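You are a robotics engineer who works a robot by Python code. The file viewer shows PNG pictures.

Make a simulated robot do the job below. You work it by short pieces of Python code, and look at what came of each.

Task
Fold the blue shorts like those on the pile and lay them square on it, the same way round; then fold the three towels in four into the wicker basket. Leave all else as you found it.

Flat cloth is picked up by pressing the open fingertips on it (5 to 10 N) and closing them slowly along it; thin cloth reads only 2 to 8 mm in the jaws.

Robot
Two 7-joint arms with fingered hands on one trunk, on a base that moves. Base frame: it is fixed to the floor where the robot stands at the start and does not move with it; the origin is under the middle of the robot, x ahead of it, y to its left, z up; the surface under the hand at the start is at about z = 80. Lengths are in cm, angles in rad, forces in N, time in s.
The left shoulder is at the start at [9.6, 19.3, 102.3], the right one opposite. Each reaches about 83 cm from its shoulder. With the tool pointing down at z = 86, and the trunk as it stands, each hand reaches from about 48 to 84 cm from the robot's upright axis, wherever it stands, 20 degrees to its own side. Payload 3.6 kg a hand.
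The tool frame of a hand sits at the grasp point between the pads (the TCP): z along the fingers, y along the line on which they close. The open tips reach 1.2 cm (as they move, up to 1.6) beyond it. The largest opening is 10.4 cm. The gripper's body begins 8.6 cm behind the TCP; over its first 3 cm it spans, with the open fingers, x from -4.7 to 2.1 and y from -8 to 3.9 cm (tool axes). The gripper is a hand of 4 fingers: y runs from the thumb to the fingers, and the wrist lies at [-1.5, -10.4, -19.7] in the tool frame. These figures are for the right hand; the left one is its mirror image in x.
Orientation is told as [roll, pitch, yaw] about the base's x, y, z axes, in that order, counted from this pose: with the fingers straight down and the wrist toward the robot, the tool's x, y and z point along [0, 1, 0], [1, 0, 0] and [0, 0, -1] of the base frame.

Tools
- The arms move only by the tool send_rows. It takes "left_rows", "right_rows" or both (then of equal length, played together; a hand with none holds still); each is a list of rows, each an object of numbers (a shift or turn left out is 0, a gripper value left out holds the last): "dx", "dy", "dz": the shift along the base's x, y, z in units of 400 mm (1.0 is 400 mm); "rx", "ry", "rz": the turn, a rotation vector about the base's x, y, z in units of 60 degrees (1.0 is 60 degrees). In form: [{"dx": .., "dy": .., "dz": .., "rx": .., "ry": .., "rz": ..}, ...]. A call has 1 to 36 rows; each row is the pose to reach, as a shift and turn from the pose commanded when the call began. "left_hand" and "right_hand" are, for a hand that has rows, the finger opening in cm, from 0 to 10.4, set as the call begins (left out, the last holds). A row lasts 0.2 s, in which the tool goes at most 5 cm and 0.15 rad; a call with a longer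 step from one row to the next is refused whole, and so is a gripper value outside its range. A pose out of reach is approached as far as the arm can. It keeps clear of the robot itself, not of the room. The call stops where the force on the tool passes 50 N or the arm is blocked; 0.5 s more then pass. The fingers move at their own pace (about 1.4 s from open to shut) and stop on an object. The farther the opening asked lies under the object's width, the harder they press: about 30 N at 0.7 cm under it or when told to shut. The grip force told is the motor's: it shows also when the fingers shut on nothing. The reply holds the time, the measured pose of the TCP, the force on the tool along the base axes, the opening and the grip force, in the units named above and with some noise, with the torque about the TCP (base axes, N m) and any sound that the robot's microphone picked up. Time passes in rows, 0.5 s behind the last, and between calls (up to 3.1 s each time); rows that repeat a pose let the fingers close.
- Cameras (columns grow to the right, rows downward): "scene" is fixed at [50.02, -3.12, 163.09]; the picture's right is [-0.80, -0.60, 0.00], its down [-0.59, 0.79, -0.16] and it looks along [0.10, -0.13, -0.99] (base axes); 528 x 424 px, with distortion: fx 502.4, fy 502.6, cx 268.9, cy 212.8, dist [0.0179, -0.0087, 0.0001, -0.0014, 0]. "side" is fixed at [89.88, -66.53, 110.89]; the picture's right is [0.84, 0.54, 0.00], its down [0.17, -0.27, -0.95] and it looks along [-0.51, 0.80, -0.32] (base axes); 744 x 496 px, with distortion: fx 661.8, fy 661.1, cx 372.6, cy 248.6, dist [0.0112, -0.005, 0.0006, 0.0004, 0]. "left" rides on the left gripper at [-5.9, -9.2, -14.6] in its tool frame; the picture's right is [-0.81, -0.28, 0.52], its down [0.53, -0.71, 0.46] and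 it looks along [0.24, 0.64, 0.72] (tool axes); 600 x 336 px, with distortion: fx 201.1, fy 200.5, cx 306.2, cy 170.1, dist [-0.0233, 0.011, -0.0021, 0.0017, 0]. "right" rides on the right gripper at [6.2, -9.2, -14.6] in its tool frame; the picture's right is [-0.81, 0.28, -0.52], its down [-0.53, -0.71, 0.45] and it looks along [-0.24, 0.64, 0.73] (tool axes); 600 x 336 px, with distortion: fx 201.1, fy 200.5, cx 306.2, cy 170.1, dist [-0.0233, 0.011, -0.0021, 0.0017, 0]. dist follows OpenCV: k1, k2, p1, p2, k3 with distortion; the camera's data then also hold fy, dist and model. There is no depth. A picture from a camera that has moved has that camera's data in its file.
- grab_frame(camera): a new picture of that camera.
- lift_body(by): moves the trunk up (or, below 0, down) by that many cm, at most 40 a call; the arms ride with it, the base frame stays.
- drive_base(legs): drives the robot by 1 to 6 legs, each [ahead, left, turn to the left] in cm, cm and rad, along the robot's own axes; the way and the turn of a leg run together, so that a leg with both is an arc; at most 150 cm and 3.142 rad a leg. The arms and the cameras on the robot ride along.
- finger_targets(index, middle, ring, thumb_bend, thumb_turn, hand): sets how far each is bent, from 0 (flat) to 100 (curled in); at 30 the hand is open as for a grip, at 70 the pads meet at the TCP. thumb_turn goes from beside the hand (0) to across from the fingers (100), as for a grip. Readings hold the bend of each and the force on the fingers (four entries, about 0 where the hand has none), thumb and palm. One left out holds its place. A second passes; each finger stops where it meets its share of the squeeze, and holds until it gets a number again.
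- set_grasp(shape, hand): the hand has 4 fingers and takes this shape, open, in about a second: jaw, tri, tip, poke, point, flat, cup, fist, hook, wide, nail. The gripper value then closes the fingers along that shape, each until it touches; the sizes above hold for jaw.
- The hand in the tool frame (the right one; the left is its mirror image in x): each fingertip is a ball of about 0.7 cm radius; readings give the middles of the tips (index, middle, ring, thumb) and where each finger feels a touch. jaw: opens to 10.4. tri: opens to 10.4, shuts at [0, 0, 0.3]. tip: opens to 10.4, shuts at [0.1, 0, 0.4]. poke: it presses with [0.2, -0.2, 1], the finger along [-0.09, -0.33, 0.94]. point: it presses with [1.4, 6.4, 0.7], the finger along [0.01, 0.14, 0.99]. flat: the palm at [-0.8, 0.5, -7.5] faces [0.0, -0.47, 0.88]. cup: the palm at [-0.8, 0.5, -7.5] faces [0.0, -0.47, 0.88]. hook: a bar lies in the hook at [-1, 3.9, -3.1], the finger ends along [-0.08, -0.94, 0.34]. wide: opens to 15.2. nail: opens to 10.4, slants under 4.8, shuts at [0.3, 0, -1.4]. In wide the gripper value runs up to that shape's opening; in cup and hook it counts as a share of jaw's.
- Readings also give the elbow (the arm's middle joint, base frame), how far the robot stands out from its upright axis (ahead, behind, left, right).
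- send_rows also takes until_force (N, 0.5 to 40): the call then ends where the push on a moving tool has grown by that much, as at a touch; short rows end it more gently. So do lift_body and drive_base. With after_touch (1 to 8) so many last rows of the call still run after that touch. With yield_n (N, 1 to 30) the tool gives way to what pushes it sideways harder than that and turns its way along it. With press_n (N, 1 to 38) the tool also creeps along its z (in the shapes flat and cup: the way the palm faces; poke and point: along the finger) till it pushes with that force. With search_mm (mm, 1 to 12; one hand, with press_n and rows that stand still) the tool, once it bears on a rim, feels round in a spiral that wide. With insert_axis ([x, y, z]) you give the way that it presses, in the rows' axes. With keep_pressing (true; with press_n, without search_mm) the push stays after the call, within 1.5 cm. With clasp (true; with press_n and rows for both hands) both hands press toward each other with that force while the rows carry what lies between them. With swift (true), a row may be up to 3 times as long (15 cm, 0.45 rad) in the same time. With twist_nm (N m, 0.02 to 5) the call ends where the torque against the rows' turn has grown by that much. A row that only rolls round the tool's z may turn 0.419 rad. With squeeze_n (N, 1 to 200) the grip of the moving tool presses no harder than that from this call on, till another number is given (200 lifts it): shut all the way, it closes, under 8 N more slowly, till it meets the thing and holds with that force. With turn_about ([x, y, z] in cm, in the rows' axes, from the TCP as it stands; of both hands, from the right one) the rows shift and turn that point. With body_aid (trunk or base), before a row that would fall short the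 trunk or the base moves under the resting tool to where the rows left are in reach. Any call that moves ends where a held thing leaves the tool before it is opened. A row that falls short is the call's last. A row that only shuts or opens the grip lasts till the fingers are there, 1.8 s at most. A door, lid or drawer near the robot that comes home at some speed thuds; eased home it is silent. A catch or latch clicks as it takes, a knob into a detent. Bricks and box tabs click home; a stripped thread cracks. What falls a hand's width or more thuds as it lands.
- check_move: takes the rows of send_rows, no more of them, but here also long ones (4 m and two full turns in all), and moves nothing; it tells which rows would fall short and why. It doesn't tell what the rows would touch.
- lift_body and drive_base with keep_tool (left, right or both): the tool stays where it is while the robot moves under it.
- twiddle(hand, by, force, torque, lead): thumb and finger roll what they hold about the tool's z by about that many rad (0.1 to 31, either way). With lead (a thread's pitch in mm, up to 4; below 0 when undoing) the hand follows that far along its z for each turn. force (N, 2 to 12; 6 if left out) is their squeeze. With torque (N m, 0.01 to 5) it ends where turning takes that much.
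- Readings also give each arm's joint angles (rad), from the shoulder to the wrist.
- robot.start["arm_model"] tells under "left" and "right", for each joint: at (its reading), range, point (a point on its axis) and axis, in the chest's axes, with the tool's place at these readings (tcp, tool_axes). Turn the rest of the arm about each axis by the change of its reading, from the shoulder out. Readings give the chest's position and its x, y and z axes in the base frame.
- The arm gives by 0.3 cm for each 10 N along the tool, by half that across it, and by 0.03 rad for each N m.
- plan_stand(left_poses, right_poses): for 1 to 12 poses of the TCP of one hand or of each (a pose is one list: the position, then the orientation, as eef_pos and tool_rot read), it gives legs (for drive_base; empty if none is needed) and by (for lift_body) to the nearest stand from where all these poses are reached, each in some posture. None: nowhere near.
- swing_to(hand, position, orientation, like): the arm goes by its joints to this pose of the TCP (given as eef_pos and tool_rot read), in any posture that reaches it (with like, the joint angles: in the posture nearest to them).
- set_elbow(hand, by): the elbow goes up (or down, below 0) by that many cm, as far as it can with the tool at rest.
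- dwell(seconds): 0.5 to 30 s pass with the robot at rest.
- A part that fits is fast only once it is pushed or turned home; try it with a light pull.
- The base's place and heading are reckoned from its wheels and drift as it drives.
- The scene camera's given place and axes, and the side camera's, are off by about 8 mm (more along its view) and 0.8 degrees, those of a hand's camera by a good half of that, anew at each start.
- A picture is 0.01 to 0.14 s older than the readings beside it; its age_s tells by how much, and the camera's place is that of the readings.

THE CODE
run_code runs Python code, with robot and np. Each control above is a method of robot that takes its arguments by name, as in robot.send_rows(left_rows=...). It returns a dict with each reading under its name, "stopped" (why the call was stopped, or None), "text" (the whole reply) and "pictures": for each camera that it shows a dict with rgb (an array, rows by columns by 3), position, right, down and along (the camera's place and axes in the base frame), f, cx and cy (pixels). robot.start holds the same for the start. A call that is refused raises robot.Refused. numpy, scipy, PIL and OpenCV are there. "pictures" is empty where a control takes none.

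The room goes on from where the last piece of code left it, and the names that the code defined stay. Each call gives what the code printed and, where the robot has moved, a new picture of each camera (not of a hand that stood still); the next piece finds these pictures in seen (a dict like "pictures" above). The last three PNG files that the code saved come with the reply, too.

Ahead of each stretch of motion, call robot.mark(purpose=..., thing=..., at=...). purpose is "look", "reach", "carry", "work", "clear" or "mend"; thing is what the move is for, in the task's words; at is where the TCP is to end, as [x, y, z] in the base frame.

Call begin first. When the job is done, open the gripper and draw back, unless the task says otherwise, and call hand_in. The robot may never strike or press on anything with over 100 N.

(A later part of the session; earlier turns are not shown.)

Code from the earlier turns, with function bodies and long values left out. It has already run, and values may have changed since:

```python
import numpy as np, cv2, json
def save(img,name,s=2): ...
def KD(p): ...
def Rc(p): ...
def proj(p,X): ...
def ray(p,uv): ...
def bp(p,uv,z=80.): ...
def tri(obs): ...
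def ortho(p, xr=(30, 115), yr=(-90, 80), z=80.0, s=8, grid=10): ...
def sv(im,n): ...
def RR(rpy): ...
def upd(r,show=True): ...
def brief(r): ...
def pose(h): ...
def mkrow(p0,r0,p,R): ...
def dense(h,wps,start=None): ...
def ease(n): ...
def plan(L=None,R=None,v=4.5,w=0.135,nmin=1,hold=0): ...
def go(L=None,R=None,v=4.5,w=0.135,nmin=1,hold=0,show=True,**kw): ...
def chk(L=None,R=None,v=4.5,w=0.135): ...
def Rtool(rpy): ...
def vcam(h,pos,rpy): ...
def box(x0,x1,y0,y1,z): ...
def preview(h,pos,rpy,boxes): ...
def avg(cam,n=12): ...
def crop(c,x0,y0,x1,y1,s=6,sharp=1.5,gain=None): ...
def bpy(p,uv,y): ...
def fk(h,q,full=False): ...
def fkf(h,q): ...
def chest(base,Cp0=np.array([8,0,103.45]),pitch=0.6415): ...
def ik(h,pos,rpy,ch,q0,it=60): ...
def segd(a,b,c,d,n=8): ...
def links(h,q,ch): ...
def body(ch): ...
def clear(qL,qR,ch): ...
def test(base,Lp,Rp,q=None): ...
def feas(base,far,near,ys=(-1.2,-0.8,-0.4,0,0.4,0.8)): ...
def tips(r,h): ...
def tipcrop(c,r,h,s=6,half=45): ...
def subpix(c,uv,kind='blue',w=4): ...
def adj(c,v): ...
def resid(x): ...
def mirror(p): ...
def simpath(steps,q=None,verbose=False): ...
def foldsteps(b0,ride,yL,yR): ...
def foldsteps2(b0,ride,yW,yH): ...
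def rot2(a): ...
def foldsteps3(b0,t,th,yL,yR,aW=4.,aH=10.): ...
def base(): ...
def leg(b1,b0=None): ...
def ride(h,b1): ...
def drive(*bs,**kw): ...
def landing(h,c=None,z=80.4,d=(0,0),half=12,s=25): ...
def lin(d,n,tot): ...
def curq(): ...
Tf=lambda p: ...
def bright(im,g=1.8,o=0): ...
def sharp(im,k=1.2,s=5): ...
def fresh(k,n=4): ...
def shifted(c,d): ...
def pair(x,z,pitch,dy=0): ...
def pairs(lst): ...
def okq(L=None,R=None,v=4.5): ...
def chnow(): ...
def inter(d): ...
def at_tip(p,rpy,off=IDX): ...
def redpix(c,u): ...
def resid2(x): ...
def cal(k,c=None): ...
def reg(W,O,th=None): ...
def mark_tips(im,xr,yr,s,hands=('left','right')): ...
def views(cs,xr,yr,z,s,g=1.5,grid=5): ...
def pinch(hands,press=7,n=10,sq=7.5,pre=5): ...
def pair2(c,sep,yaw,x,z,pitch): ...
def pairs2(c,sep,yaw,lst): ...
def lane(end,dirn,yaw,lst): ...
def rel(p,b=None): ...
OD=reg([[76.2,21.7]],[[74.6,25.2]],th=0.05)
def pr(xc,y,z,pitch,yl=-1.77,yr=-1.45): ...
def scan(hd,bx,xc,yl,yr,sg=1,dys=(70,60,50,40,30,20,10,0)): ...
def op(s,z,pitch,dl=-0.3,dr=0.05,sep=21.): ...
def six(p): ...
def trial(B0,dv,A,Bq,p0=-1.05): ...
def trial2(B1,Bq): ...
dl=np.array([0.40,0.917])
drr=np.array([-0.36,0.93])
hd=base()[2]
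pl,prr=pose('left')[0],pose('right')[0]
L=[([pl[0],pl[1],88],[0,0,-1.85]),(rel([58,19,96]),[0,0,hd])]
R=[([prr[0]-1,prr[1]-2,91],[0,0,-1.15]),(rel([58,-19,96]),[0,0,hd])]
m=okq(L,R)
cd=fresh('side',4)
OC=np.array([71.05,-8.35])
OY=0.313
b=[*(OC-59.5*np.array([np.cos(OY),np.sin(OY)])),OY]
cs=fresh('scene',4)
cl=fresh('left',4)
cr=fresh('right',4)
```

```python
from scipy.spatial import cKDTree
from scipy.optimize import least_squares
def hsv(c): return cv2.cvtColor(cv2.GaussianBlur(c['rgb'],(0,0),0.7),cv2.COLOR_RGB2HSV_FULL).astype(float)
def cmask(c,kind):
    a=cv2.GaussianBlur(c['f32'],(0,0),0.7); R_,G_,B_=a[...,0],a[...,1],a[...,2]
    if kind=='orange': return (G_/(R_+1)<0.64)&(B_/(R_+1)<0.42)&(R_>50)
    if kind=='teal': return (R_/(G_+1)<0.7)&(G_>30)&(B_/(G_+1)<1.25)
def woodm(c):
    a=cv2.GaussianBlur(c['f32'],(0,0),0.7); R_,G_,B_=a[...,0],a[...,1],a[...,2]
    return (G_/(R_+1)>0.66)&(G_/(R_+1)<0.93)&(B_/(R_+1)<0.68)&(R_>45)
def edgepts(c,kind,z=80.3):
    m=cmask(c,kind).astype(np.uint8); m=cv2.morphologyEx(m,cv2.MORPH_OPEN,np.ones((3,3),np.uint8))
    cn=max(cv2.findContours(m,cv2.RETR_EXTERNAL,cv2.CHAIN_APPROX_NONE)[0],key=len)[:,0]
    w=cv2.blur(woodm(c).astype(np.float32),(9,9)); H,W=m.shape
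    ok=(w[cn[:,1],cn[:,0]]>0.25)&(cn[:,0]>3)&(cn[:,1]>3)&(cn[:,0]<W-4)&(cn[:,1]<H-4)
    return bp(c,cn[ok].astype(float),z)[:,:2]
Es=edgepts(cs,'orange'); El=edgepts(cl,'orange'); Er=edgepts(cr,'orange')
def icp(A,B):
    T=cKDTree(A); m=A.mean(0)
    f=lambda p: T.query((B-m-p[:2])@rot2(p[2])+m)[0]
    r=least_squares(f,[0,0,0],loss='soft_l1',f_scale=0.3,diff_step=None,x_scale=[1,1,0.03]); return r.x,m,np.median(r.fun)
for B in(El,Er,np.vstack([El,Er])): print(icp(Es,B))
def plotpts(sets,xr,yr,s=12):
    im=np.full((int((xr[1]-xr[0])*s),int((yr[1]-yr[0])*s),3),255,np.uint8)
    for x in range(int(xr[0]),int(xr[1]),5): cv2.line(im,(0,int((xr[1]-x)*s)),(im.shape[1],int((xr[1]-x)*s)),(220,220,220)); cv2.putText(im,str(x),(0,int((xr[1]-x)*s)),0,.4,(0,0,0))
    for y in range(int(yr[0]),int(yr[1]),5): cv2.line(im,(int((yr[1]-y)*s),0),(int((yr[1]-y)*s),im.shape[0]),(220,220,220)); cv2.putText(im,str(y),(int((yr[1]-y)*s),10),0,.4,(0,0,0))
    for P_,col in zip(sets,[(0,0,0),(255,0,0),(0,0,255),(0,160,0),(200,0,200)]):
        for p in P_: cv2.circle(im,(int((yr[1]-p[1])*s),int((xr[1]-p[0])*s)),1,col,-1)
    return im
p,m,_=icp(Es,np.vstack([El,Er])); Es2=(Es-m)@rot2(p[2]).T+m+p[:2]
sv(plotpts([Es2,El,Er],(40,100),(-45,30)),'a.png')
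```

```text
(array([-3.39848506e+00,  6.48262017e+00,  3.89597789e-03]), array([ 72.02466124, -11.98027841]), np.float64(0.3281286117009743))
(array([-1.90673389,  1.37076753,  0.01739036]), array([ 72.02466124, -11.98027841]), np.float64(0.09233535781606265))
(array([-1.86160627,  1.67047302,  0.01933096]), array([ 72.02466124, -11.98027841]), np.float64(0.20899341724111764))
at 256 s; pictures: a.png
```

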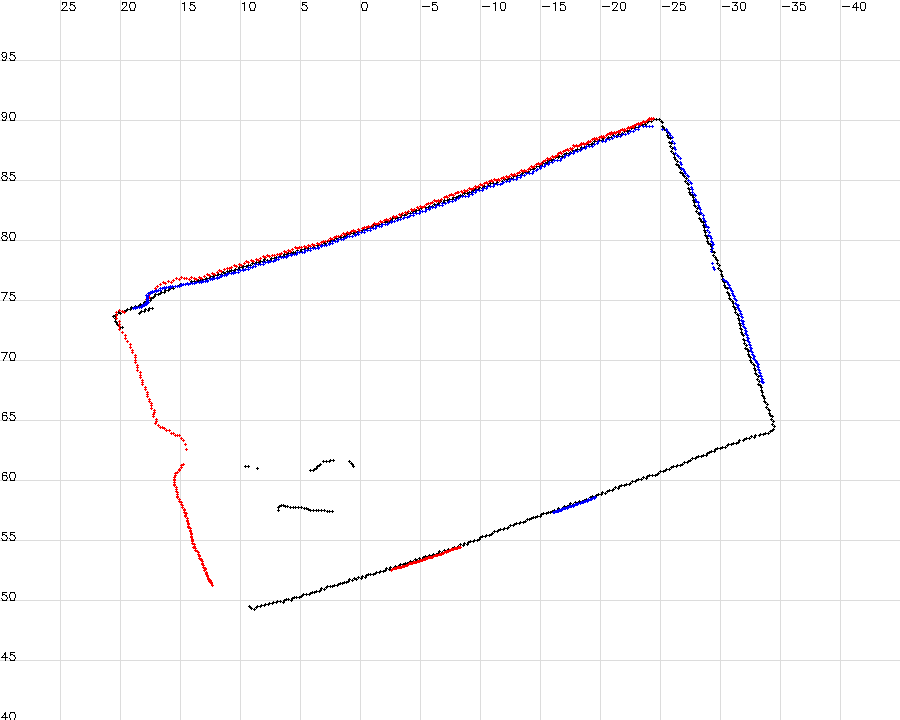

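```python
def updOD(p,m):
    global OD
    t=rot2(p[2])@(OD[:2]-m)+m+p[:2]; OD=np.array([t[0],t[1],OD[2]+p[2]]); return OD
print(updOD(p,m))
OY=0.325; uf=np.array([np.cos(OY),np.sin(OY)]); nf=np.array([-uf[1],uf[0]])
allp=np.vstack([Es2,El,Er]); a=allp@uf; bq=allp@nf
print('ends',np.percentile(bq[(a>56)&(a<72)&(bq<-40)],50),np.percentile(bq[(a>56)&(a<72)&(bq>-6)],50))
for s in(-50,-46,-38,-28,-18,-10,-7):
    k=(abs(bq-s)<1.5); print(s,np.median(a[k&(a>70)]).round(2),np.median(a[k&(a<53)]).round(2))
```

```text
[-2.49443124 -0.01334783  0.06933096]
ends -53.245280591146674 -4.538685058767793
-50 77.42 49.79
-46 77.29 49.62
-38 76.73 49.28
-28 76.55 49.11
-18 76.65 49.06
-10 77.04 49.33
-7 76.65 49.53
at 256 s; pictures: none, as the robot has not moved
```

```python
def af(a,s,z,pitch=0,yaw=None): return ([*(uf*a+nf*s),z],[0,pitch,OY if yaw is None else yaw])
sL,sR=-9.5,-48.3
L=[af(63.8,sL,87),af(63.8,sL,82.4)]; R=[af(64.1,sR,87),af(64.1,sR,82.4)]
m=okq(L,R); print(m)
robot.mark(purpose='reach',thing='orange towel',at=R[-1][0])
go(L,R,v=4)
robot.mark(purpose='work',thing='orange towel',at=af(64.1,sR,90)[0])
pinch(['left','right'],pre=4,n=9)
L=[af(63.8,sL+.2,85),af(64.2,sL+.3,91,-0.1)]; R=[af(64.1,sR-.2,85),af(64.3,sR-.3,91,-0.1)]
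go(L,R,v=2.5,squeeze_n=22,left_hand=0,right_hand=0)
cs=fresh('scene',3); cl=fresh('left',3); cr=fresh('right',3)
sv(np.vstack([crop(cl,0,0,600,336,1.6),crop(cr,0,0,600,336,1.6)]),'a.png')
```

```text
every row is in reach
t 257.5 stopped: None base [13.85, -27.67, 0.343]
  left [63.52, 11.35, 82.37] [-0.002, 0.003, 0.33] F [-0.3, -0.6, -0.3] w 5.22 gf 0.1 ff [0.1, 0.1, 0.0, 0.0, 0.1, 0.0] elb [28.1, 22.3, 95.6]
  right [76.14, -25.32, 82.37] [-0.003, 0.002, 0.325] F [-1.0, -0.7, 0.4] w 5.18 gf 0.0 ff [0.0, 0.0, 0.0, 0.0, 0.0, 0.0] elb [57.0, -57.2, 103.7]
  >> left joints allow a turn about the tool's z of: [2.443, -2.793] | right joints allow a turn about the tool's z of: [2.967, -0.524] | stops so far: 1
pressed [('left', [63.52, 11.34, 81.41], [-0.8, -0.7, 3.1]), ('right', [76.15, -25.32, 81.46], [-1.1, -0.5, 3.8])]
t 261.5 stopped: None base [13.85, -27.67, 0.343]
  left [63.57, 11.35, 81.43] [-0.002, -0.003, 0.33] F [0.3, -1.4, 7.6] w 0.0 gf 7.6 ff [0.0, 0.1, 0.1, 0.0, 0.0, 0.0] elb [28.0, 22.2, 95.1]
  right [76.08, -25.26, 81.54] [-0.002, -0.002, 0.325] F [-2.3, 0.4, 7.2] w 0.0 gf 7.7 ff [0.0, 0.0, 0.0, 0.1, 0.0, 0.0] elb [57.1, -57.2, 103.2]
  >> left joints allow a turn about the tool's z of: [2.443, -2.618] | right joints allow a turn about the tool's z of: [2.967, -0.524] | stops so far: 1
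t 263.1 stopped: None base [13.85, -27.67, 0.343]
  left [63.69, 11.74, 90.57] [0.002, -0.092, 0.323] F [-0.4, -1.0, -0.5] w 0.0 gf 22.1 ff [0.0, 0.0, 0.0, 0.0, 0.1, 0.0] elb [28.5, 22.6, 98.1]
  right [76.53, -25.57, 90.65] [0.0, -0.099, 0.323] F [-1.6, 0.7, -0.1] w 0.0 gf 22.3 ff [0.0, 0.0, 0.0, 0.1, 0.1, 0.1] elb [56.2, -58.2, 106.1]
  >> left joints allow a turn about the tool's z of: [2.443, -2.618] | right joints allow a turn about the tool's z of: [4.887, -0.524] | stops so far: 1
at 263 s; pictures: scene, right, left, side, a.png
```

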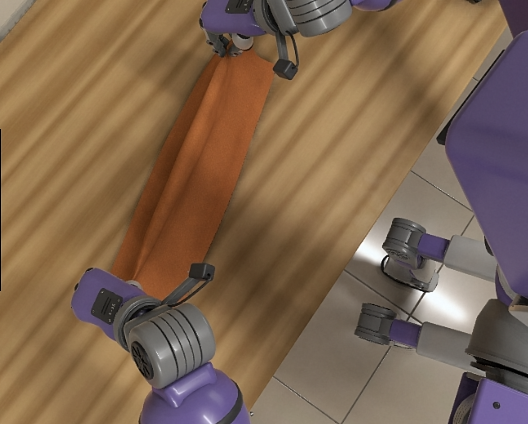

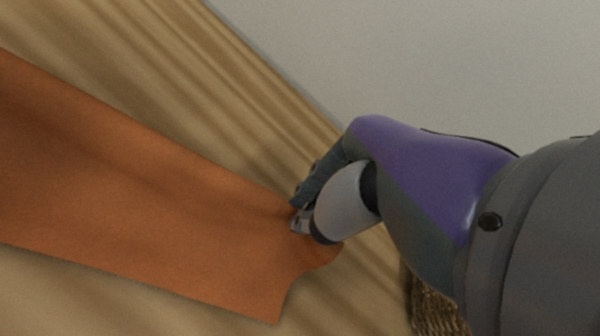

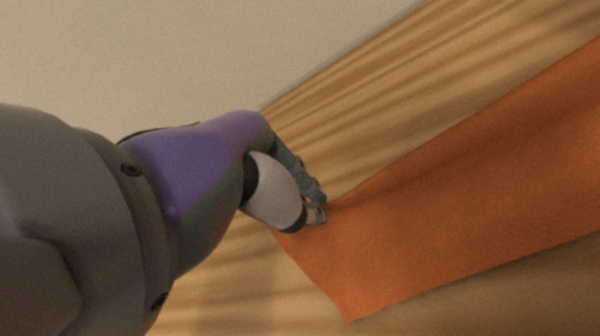

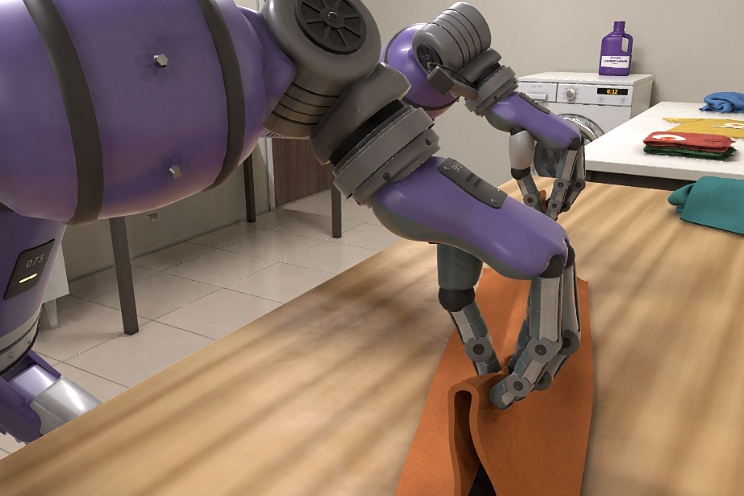

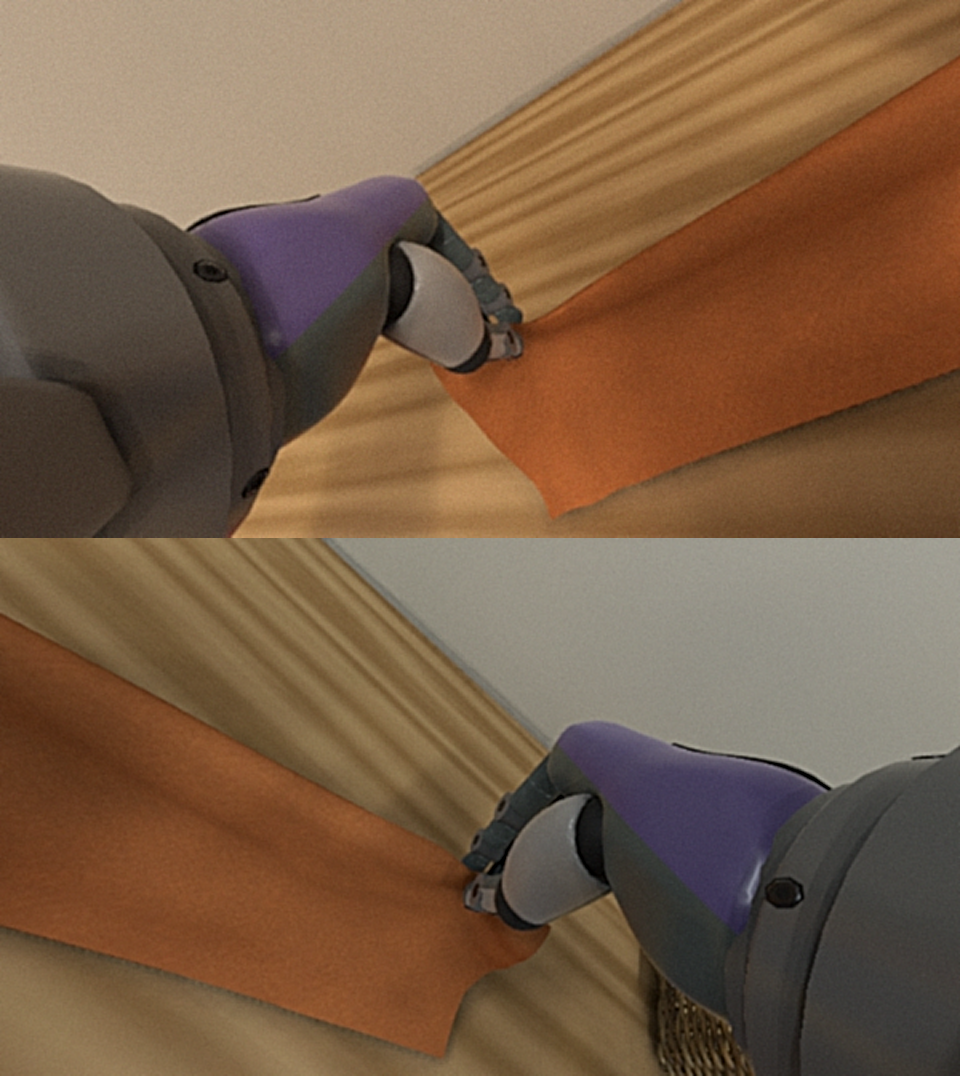

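```python
sL2,sR2=sL+.7,sR-.7
L=[af(65,sL2,96.5,-0.15),af(71,sL2,98,-0.25),af(77.5,sL2,97.5,-0.3)]; R=[af(65,sR2,96.5,-0.15),af(71,sR2,98,-0.25),af(77.5,sR2,97.5,-0.3)]
m=okq(L,R); print(m)
robot.mark(purpose='work',thing='orange towel',at=R[-1][0])
if m.startswith('every'): go(L,R,v=2.8)
cs=fresh('scene',3); cl=fresh('left',3); cr=fresh('right',3); cd=fresh('side',3)
sv(np.vstack([crop(cl,0,0,600,336,1.6),crop(cr,0,0,600,336,1.6)]),'a.png')
```

```text
every row is in reach
t 265.6 stopped: None base [13.85, -27.67, 0.343]
  left [76.25, 16.35, 97.48] [0.0, -0.302, 0.321] F [0.0, -2.5, -0.5] w 0.0 gf 22.2 ff [0.1, 0.1, 0.0, 0.1, 0.0, 0.1] elb [35.4, 19.0, 100.6]
  right [89.08, -21.65, 97.54] [0.004, -0.299, 0.33] F [-1.8, 3.1, -0.2] w 0.0 gf 22.0 ff [0.0, 0.1, 0.0, 0.0, 0.0, 0.0] elb [58.9, -51.8, 107.6]
  >> left joints allow a turn about the tool's z of: [1.222, -1.571] | right joints allow a turn about the tool's z of: [1.571, -0.349] | stops so far: 1
at 266 s; pictures: scene, right, left, side, a.png
```

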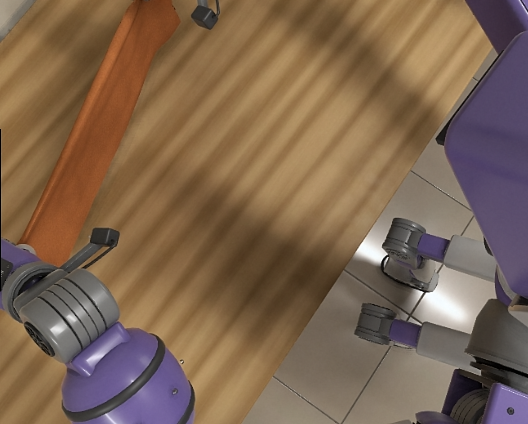

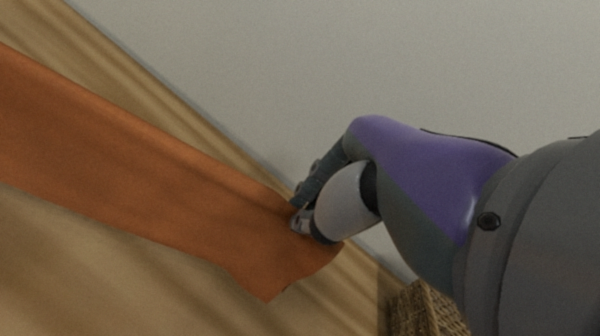

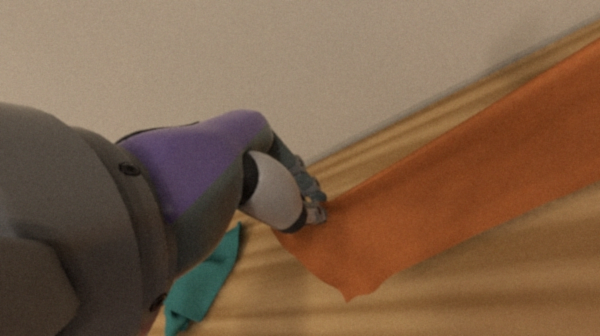

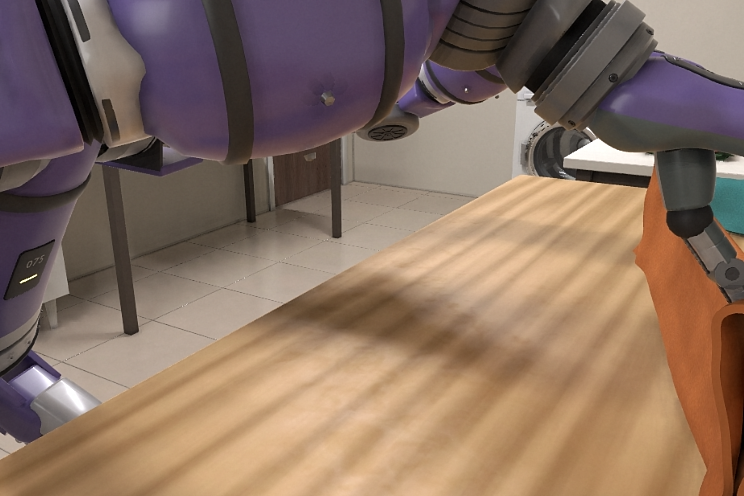

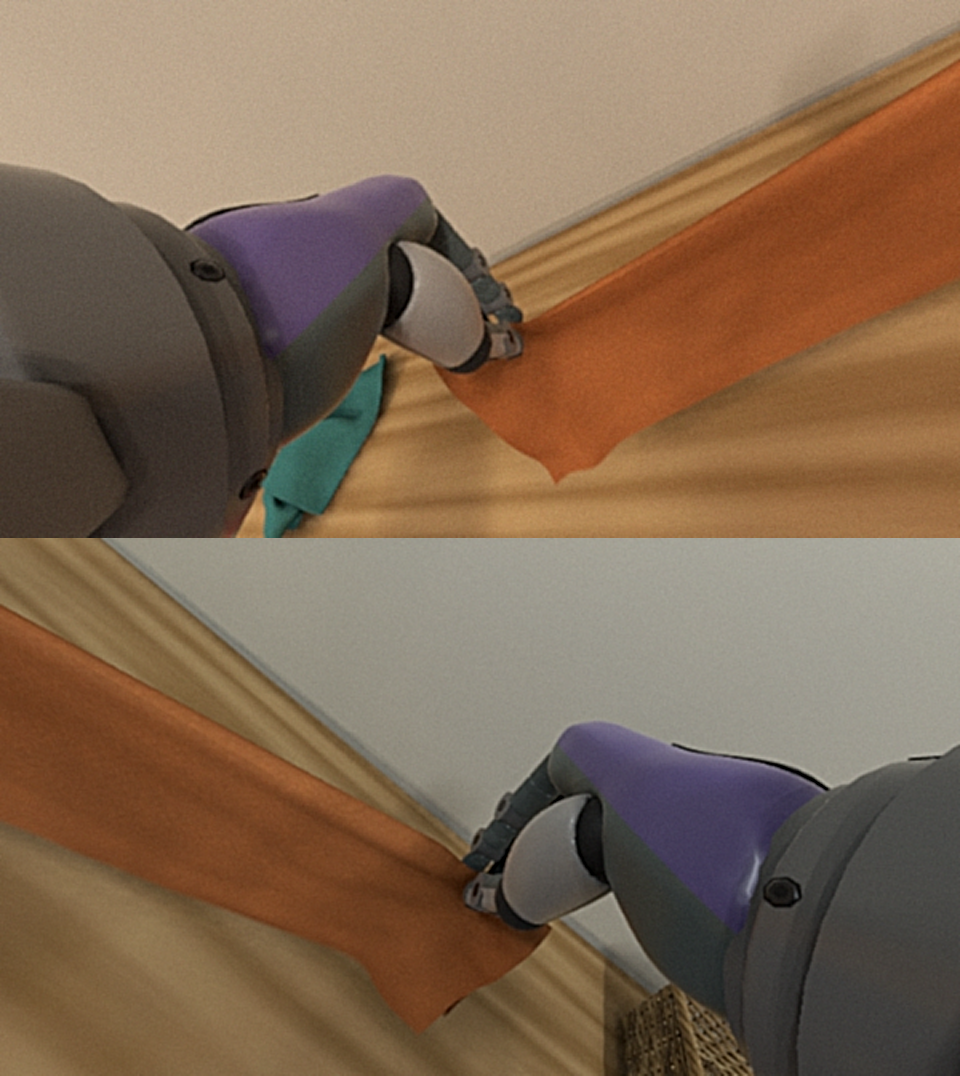

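```python
for o in([(cl,(347,302)),(cd,(636,262))],[(cr,(266,303)),(cs,(180,22))],[(cr,(224,266)),(cs,(157,50))]):
    X,e=tri(o); print(X.round(1),(X[:2]@uf).round(1),(X[:2]@nf).round(1),e)
# bottom edge mid: intersect scene-edge ray with plane from hand cam edge
def plane_from(c,uv1,uv2):
    d=ray(c,np.array([uv1,uv2],float)); n=np.cross(d[0],d[1]); return c['position'],n
p0,n=plane_from(cr,(0,183),(200,259))
for uv in[(140,95),(120,145),(100,195)]:
    d=ray(cs,np.array([uv],float))[0]; X=cs['position']+d*((p0-cs['position'])@n)/(d@n); print(X.round(1),(X[:2]@uf).round(1),(X[:2]@nf).round(1))
sv(crop(cs,0,0,240,290,4),'a.png')
```

```text
[72.3 20.1 83.8] 74.9 -4.0 [array([-0.6, -1.2]), array([-1.1,  0.3])]
[ 91.  -27.7  78.7] 77.4 -55.3 [array([-0.5,  0.5]), array([-0.3, -0.4])]
[ 88.1 -19.8  83.5] 77.2 -46.9 [array([-1. ,  1.1]), array([-0.7, -0.7])]
[ 83.6 -11.6  85.8] 75.5 -37.7
[80.3 -3.4 85.8] 75.0 -28.9
[77.   4.5 85.9] 74.4 -20.3
at 266 s; pictures: a.png
```

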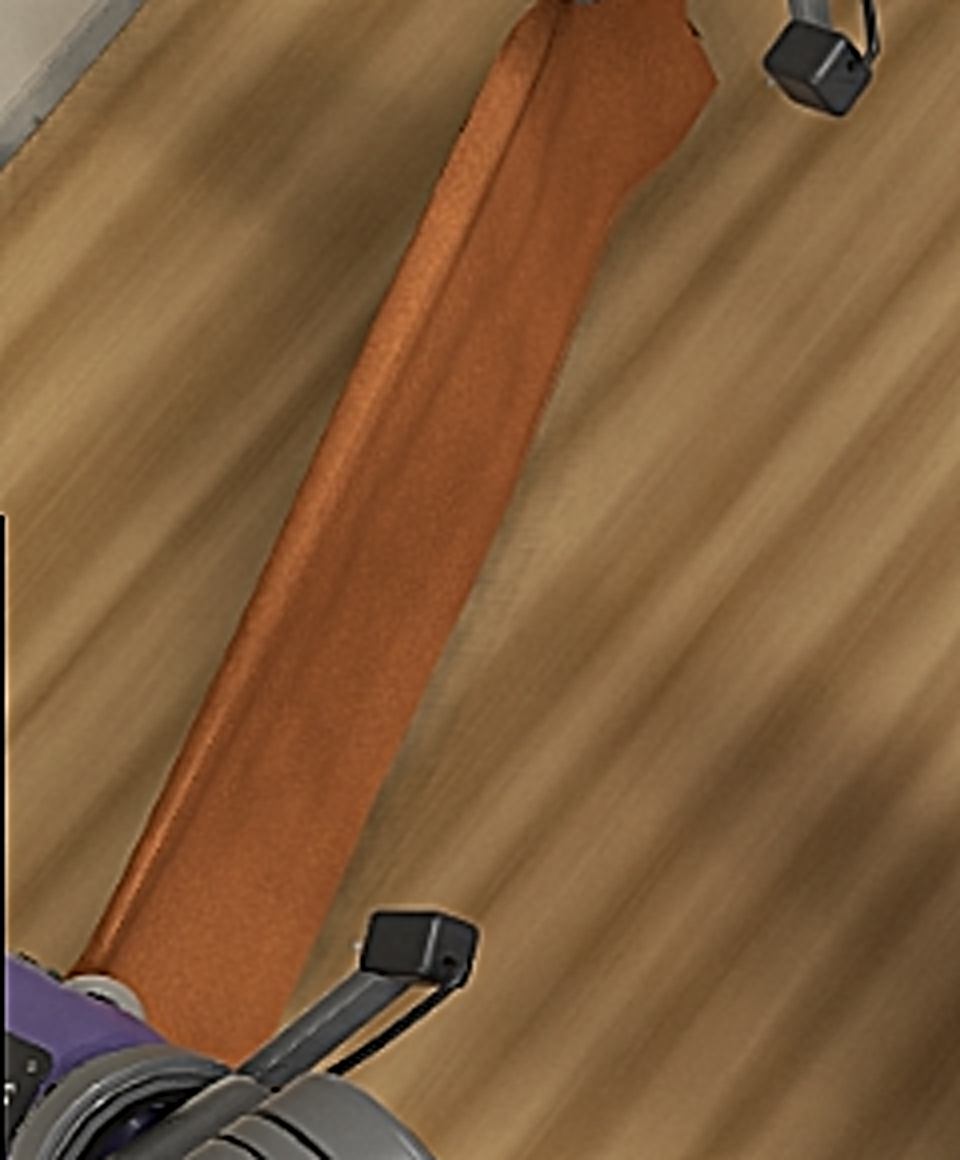

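```python
aE=56.0
LY=[(21,94.8,-0.3),(19.5,93.3,-0.33),(12,92.2,-0.38),(6.3,88.6,-0.42),(2.2,84.8,-0.45),(0,83.0,-0.45)]
L=[af(aE+s,sL2-0.15*(i>3),z,p) for i,(s,z,p) in enumerate(LY)]; R=[af(aE+s,sR2+0.15*(i>3),z,p) for i,(s,z,p) in enumerate(LY)]
m=okq(L,R); print(m)
robot.mark(purpose='work',thing='orange towel',at=R[-1][0])
if m.startswith('every'): go(L,R,v=2.0)
cs=fresh('scene',3); cl=fresh('left',3); cr=fresh('right',3); cd=fresh('side',3)
sv(np.vstack([crop(cl,0,0,600,336,1.6),crop(cr,0,0,600,336,1.6)]),'a.png')
sv(crop(cs,60,0,380,400,3),'b.png')
```

```text
right hand would fall short: row 9 (row 9: joint 4, 5 at its end (1 is at the shoulder); short by 0.8 cm and 0.0 rad; another posture of the arm reaches the last pose; with body_aid the robot looks for a place from which the rows
at 268 s; pictures: scene, side, a.png, b.png
```

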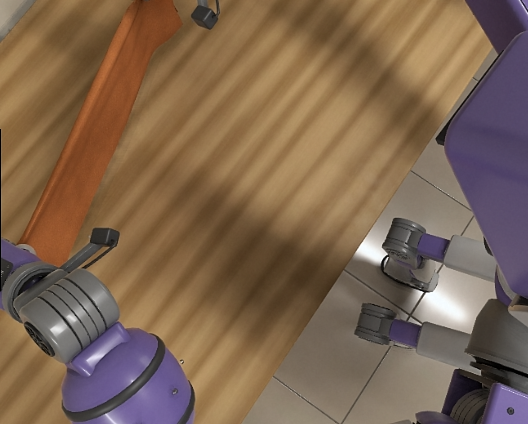

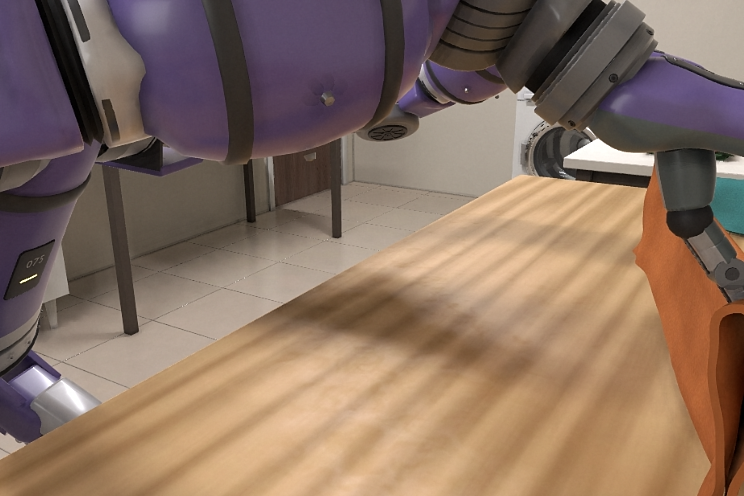

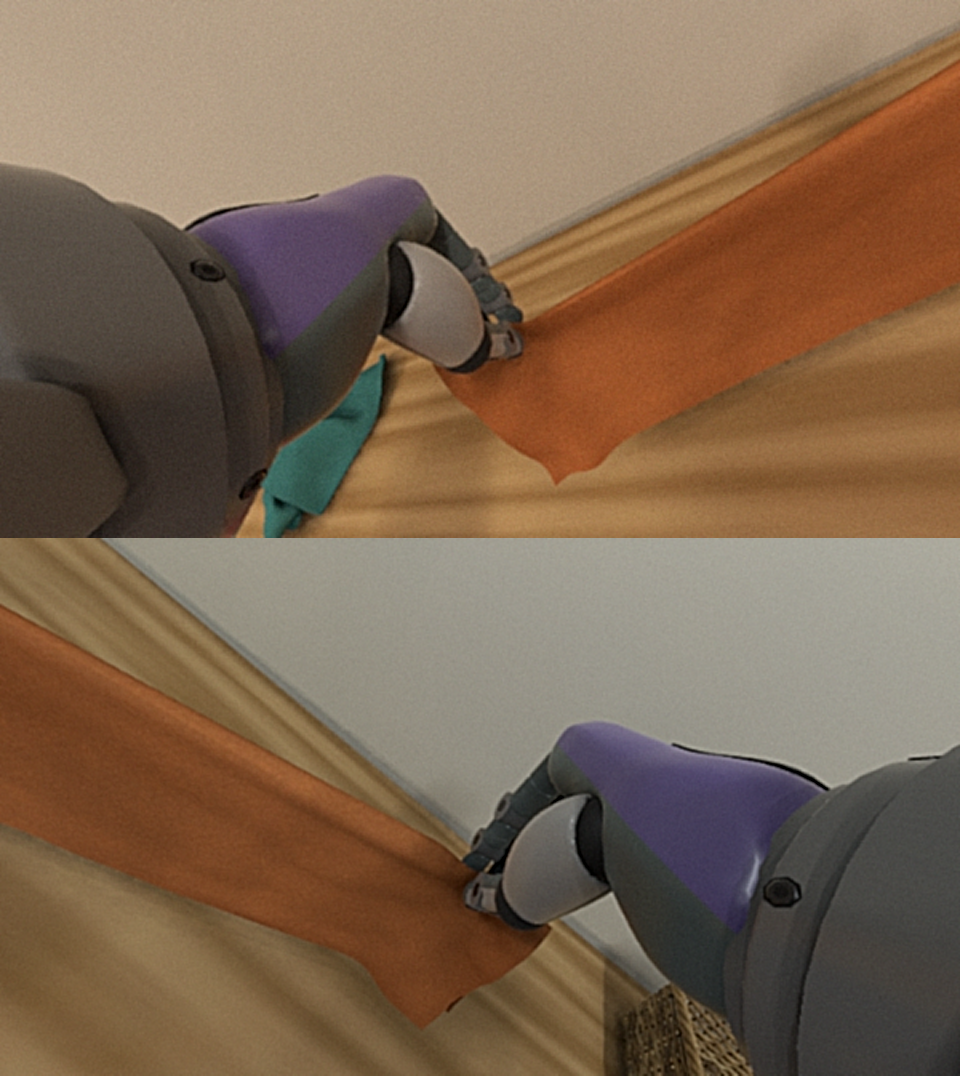

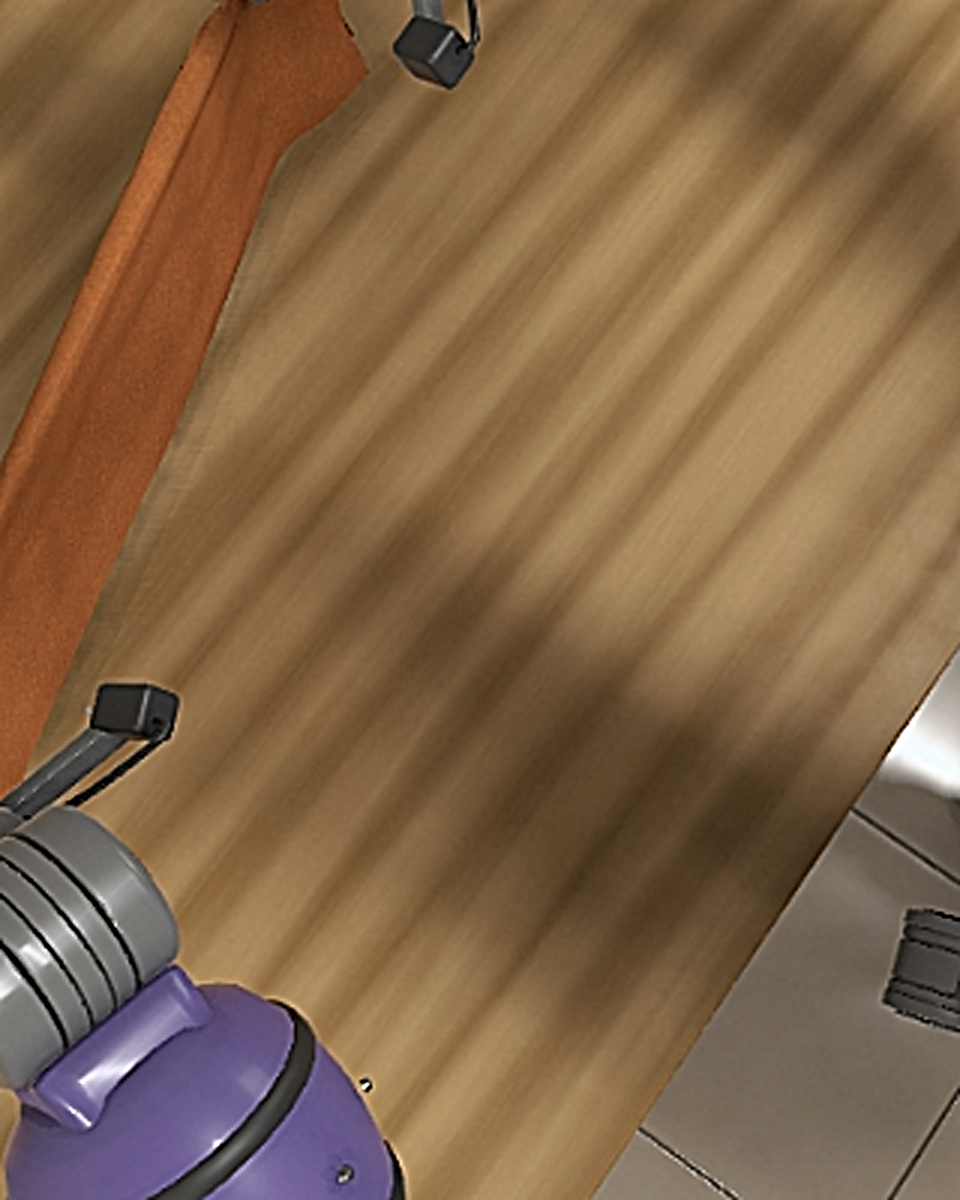

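```python
aE=57.0
LY=[(20.2,94.8,-0.3),(18.9,93.3,-0.32),(11.8,92.2,-0.35),(6.3,88.6,-0.38),(2.2,84.8,-0.4),(0,83.0,-0.4)]
L=[af(aE+s,sL2-0.15*(i>3),z,p) for i,(s,z,p) in enumerate(LY)]; R=[af(aE+s,sR2+0.15*(i>3),z,p) for i,(s,z,p) in enumerate(LY)]
m=okq(L,R); print(m)
robot.mark(purpose='work',thing='orange towel',at=R[-1][0])
if m.startswith('every'):
    go(L,R,v=2.0)
    cs=fresh('scene',3); cl=fresh('left',3); cr=fresh('right',3); cd=fresh('side',3)
    sv(np.vstack([crop(cl,0,0,600,336,1.6),crop(cr,0,0,600,336,1.6)]),'a.png')
    sv(crop(cs,60,0,380,400,3),'b.png')
```

```text
every row is in reach
t 271.6 stopped: None base [13.85, -27.67, 0.343]
  left [56.87, 9.79, 83.02] [0.002, -0.401, 0.323] F [0.3, -2.1, -0.3] w 0.0 gf 22.3 ff [0.0, 0.0, 0.1, 0.0, 0.1, 0.0] elb [18.0, 24.4, 95.0]
  right [69.66, -28.12, 82.94] [-0.002, -0.4, 0.321] F [-1.3, 2.9, -0.4] w 0.0 gf 22.1 ff [0.1, 0.0, 0.0, 0.1, 0.0, 0.0] elb [52.5, -63.6, 100.8]
  >> left joints allow a turn about the tool's z of: [4.363, -1.571] | right joints allow a turn about the tool's z of: [5.236, -0.873] | stops so far: 1
at 272 s; pictures: scene, right, left, side, a.png, b.png
```

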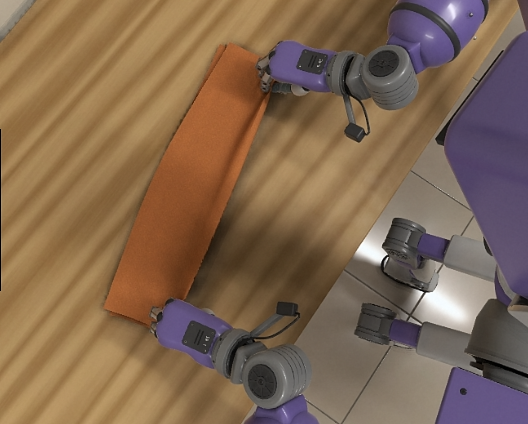

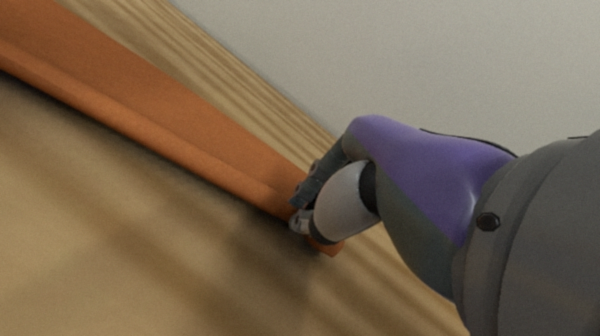

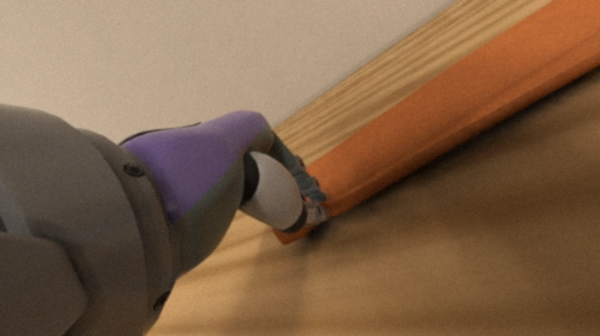

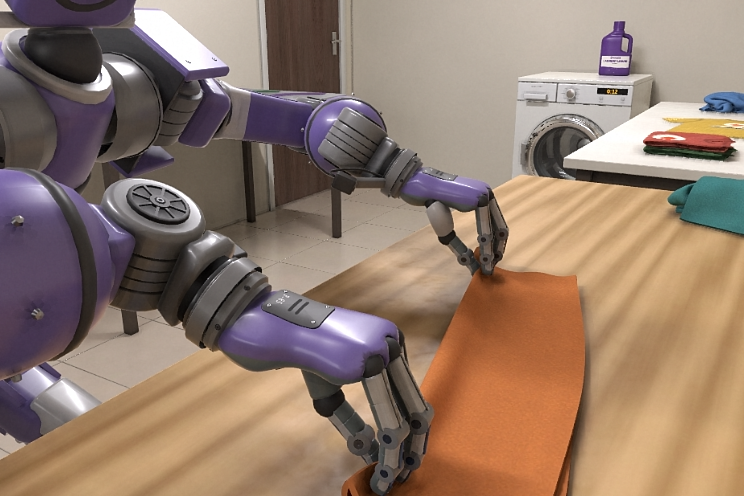

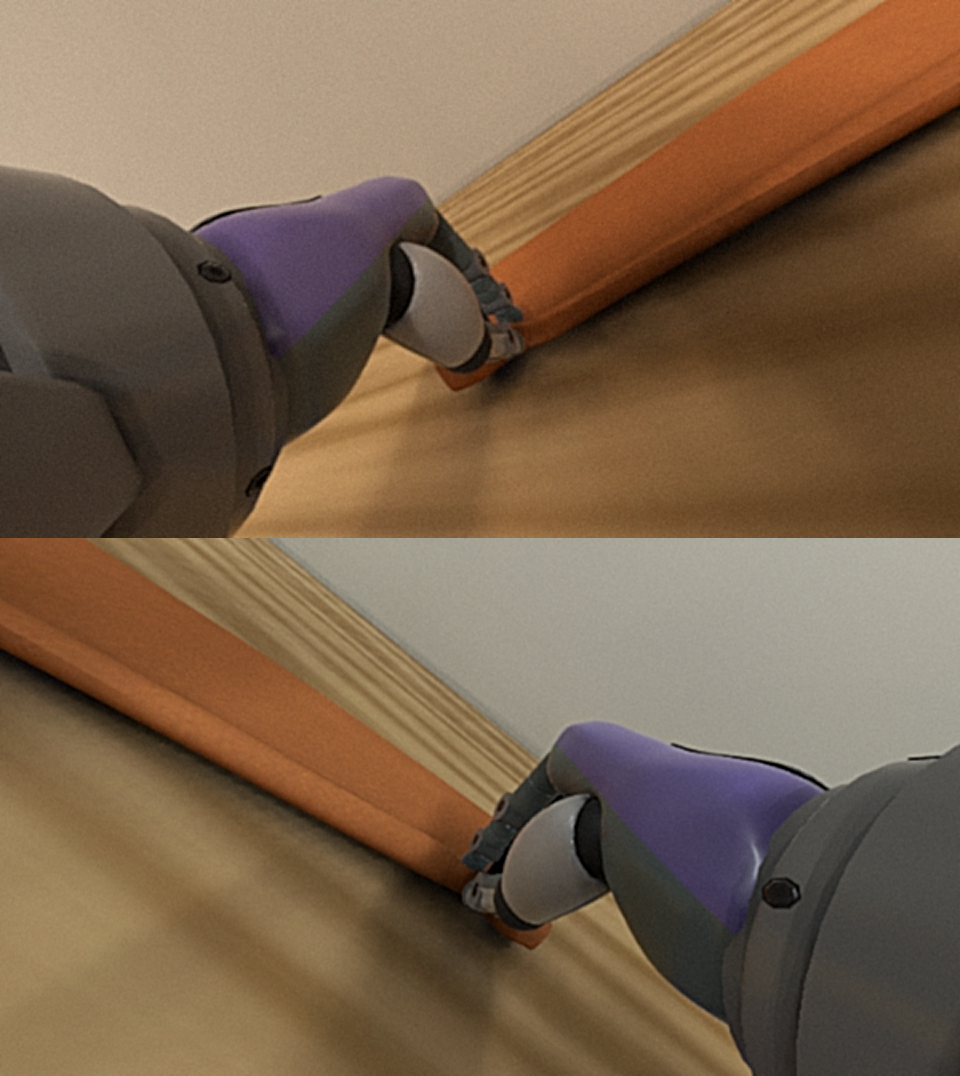

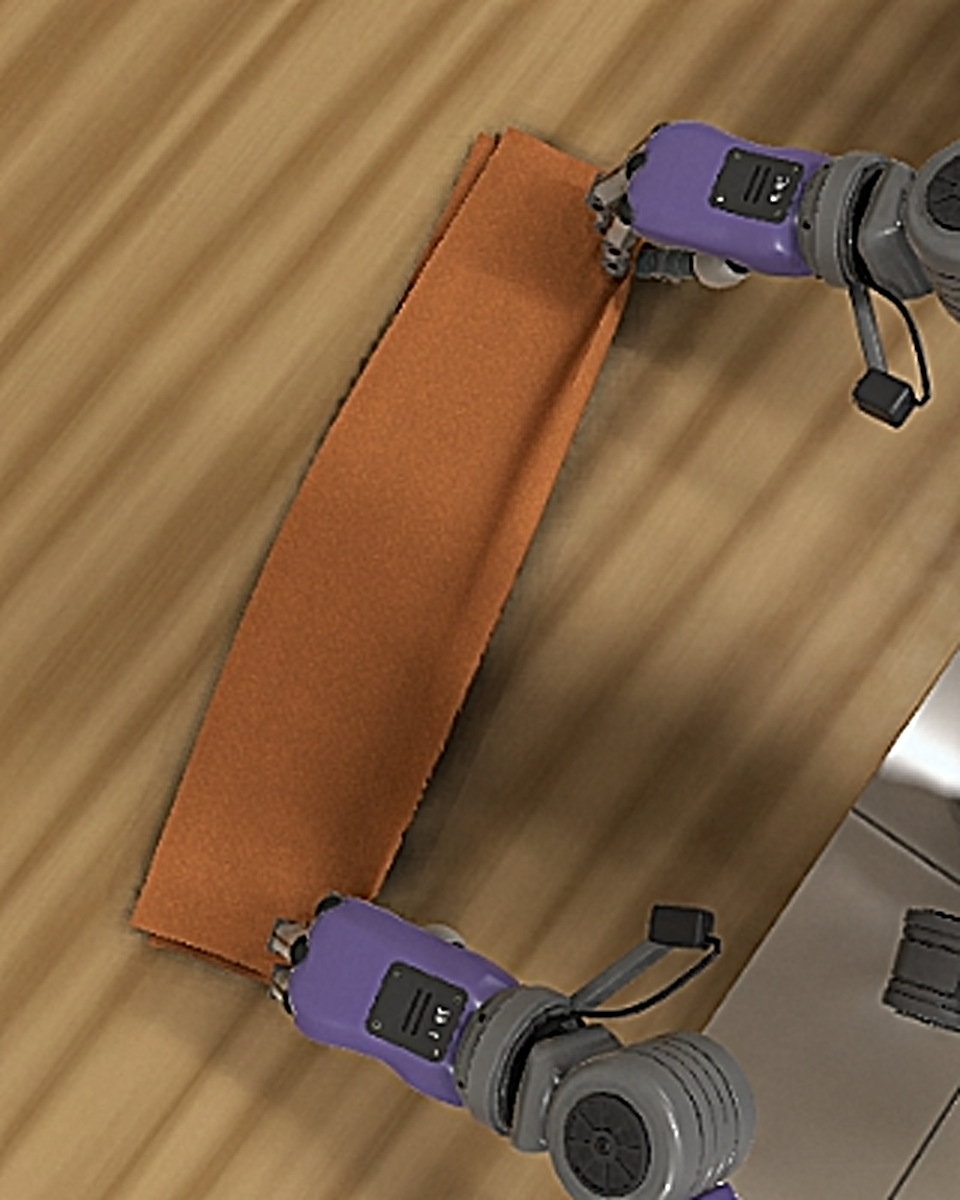

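```python
sL3,sR3=sL2-0.15,sR2+0.15
L1=[af(56.4,sL3,83.0,-0.28)]; R1=[af(56.4,sR3,83.0,-0.28)]
L2=[af(54.5,sL3,82.8,-0.12),af(53,sL3,82.9,-0.05),af(53,sL3,88,0)]; R2=[af(54.5,sR3,82.8,-0.12),af(53,sR3,82.9,-0.05),af(53,sR3,88,0)]
m=okq(L1+L2,R1+R2); print(m)
if m.startswith('every'):
    robot.mark(purpose='clear',thing='orange towel',at=R2[-1][0])
    go(L1,R1,nmin=3,left_hand=4.2,right_hand=4.2)
    go(L2,R2,v=2.0)
cs=fresh('scene',3); cl=fresh('left',3); cr=fresh('right',3); cd=fresh('side',3)
sv(crop(cs,60,0,380,400,3),'b.png')
q0=curq()
def lanecheck(h,yaw,bx,yoff,x=93,tilt=-0.25,roll=0):
    b=(bx,-69-yoff,0); ch=chest(b); q=q0[h].copy(); out=[]
    y0=0
    # warm start by turning gradually
    for t in np.linspace(0.2,1,5): q,e,el=ik(h,[bx+59,b[1]+(-10 if h=='right' else 10),90],[0,0,yaw*t],ch,q,60)
    for y,z,p in((-50,116,-0.0),(-56,106,0),(-66,99,tilt*.5),(-75,90,tilt),(-82,85,tilt)):
        q,e,el=ik(h,[x,y,z],[roll,p,yaw],ch,q,80); out.append('%.1f/%.0f'%(e,el[2]))
    return ' '.join(out)
for h,yaw in(('right',1.5),('left',1.5),('right',-1.5),('left',-1.5)):
    for yoff in(-25,-12,0,12,25):
        print(h,yaw,yoff,lanecheck(h,yaw,29,yoff,tilt=-0.25 if yaw>0 else 0.2))
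```

```text
every row is in reach
t 272.7 stopped: None base [13.85, -27.67, 0.343]
  left [56.35, 9.5, 82.98] [0.002, -0.284, 0.325] F [-0.3, -0.3, -0.6] w 4.25 gf 0.0 ff [0.1, 0.0, 0.0, 0.1, 0.0, 0.1] elb [19.2, 24.4, 95.3]
  right [69.04, -28.35, 83.04] [-0.002, -0.279, 0.323] F [-1.4, 1.1, -0.1] w 4.14 gf 0.1 ff [0.0, 0.0, 0.0, 0.0, 0.0, 0.1] elb [52.7, -63.4, 101.7]
  >> left joints allow a turn about the tool's z of: [4.189, -1.571] | right joints allow a turn about the tool's z of: [5.236, -0.873] | stops so far: 1
t 274.8 stopped: None base [13.85, -27.67, 0.343]
  left [53.05, 8.45, 88.07] [0.002, -0.002, 0.325] F [-0.5, -0.4, -0.3] w 4.32 gf 0.0 ff [0.0, 0.1, 0.0, 0.0, 0.0, 0.1] elb [22.1, 24.5, 98.2]
  right [65.76, -29.35, 88.0] [0.004, -0.004, 0.328] F [-0.3, -0.2, 0.5] w 4.25 gf 0.1 ff [0.0, 0.1, 0.0, 0.0, 0.1, 0.0] elb [53.1, -62.9, 104.9]
  >> left joints allow a turn about the tool's z of: [3.84, -2.269] | right joints allow a turn about the tool's z of: [5.236, -0.698] | stops so far: 1
right 1.5 -25 11.2/114 6.2/112 3.9/107 1.1/102 3.7/100
right 1.5 -12 21.0/107 22.6/101 21.0/108 2.7/109 1.2/100
right 1.5 0 18.4/117 20.4/111 21.0/107 0.1/114 1.6/110
right 1.5 12 21.8/112 21.1/108 16.7/102 19.9/111 0.0/112
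right 1.5 25 22.8/117 19.6/110 17.7/109 15.6/110 13.2/105
left 1.5 -25 11.5/117 15.2/114 27.4/111 39.5/107 47.2/105
left 1.5 -12 6.2/117 4.1/113 7.1/113 13.1/107 18.2/102
left 1.5 0 2.6/122 1.0/112 0.9/111 5.4/107 9.5/104
left 1.5 12 1.6/120 2.2/114 2.8/109 4.0/105 2.2/103
left 1.5 25 3.0/118 0.0/117 0.0/115 0.0/111 0.0/107
right -1.5 -25 6.6/117 0.0/118 0.0/121 0.0/117 0.0/114
right -1.5 -12 12.2/117 5.7/113 0.0/117 0.0/117 0.0/115
right -1.5 0 21.7/119 16.1/114 5.3/110 0.0/113 0.0/112
right -1.5 12 24.1/120 17.3/116 8.3/112 1.4/107 1.7/104
right -1.5 25 33.5/117 27.2/114 16.9/111 8.5/106 3.8/105
left -1.5 -25 5.4/117 3.1/112 6.8/109 16.1/105 23.5/102
left -1.5 -12 3.9/120 0.1/114 0.8/111 3.1/107 5.9/104
left -1.5 0 4.4/120 0.0/113 0.0/108 0.0/105 0.8/104
left -1.5 12 7.4/120 1.8/113 1.6/113 2.8/108 2.2/106
left -1.5 25 12.2/116 6.1/112 0.2/111 0.0/106 0.0/104
at 275 s; pictures: scene, right, left, side, b.png
```

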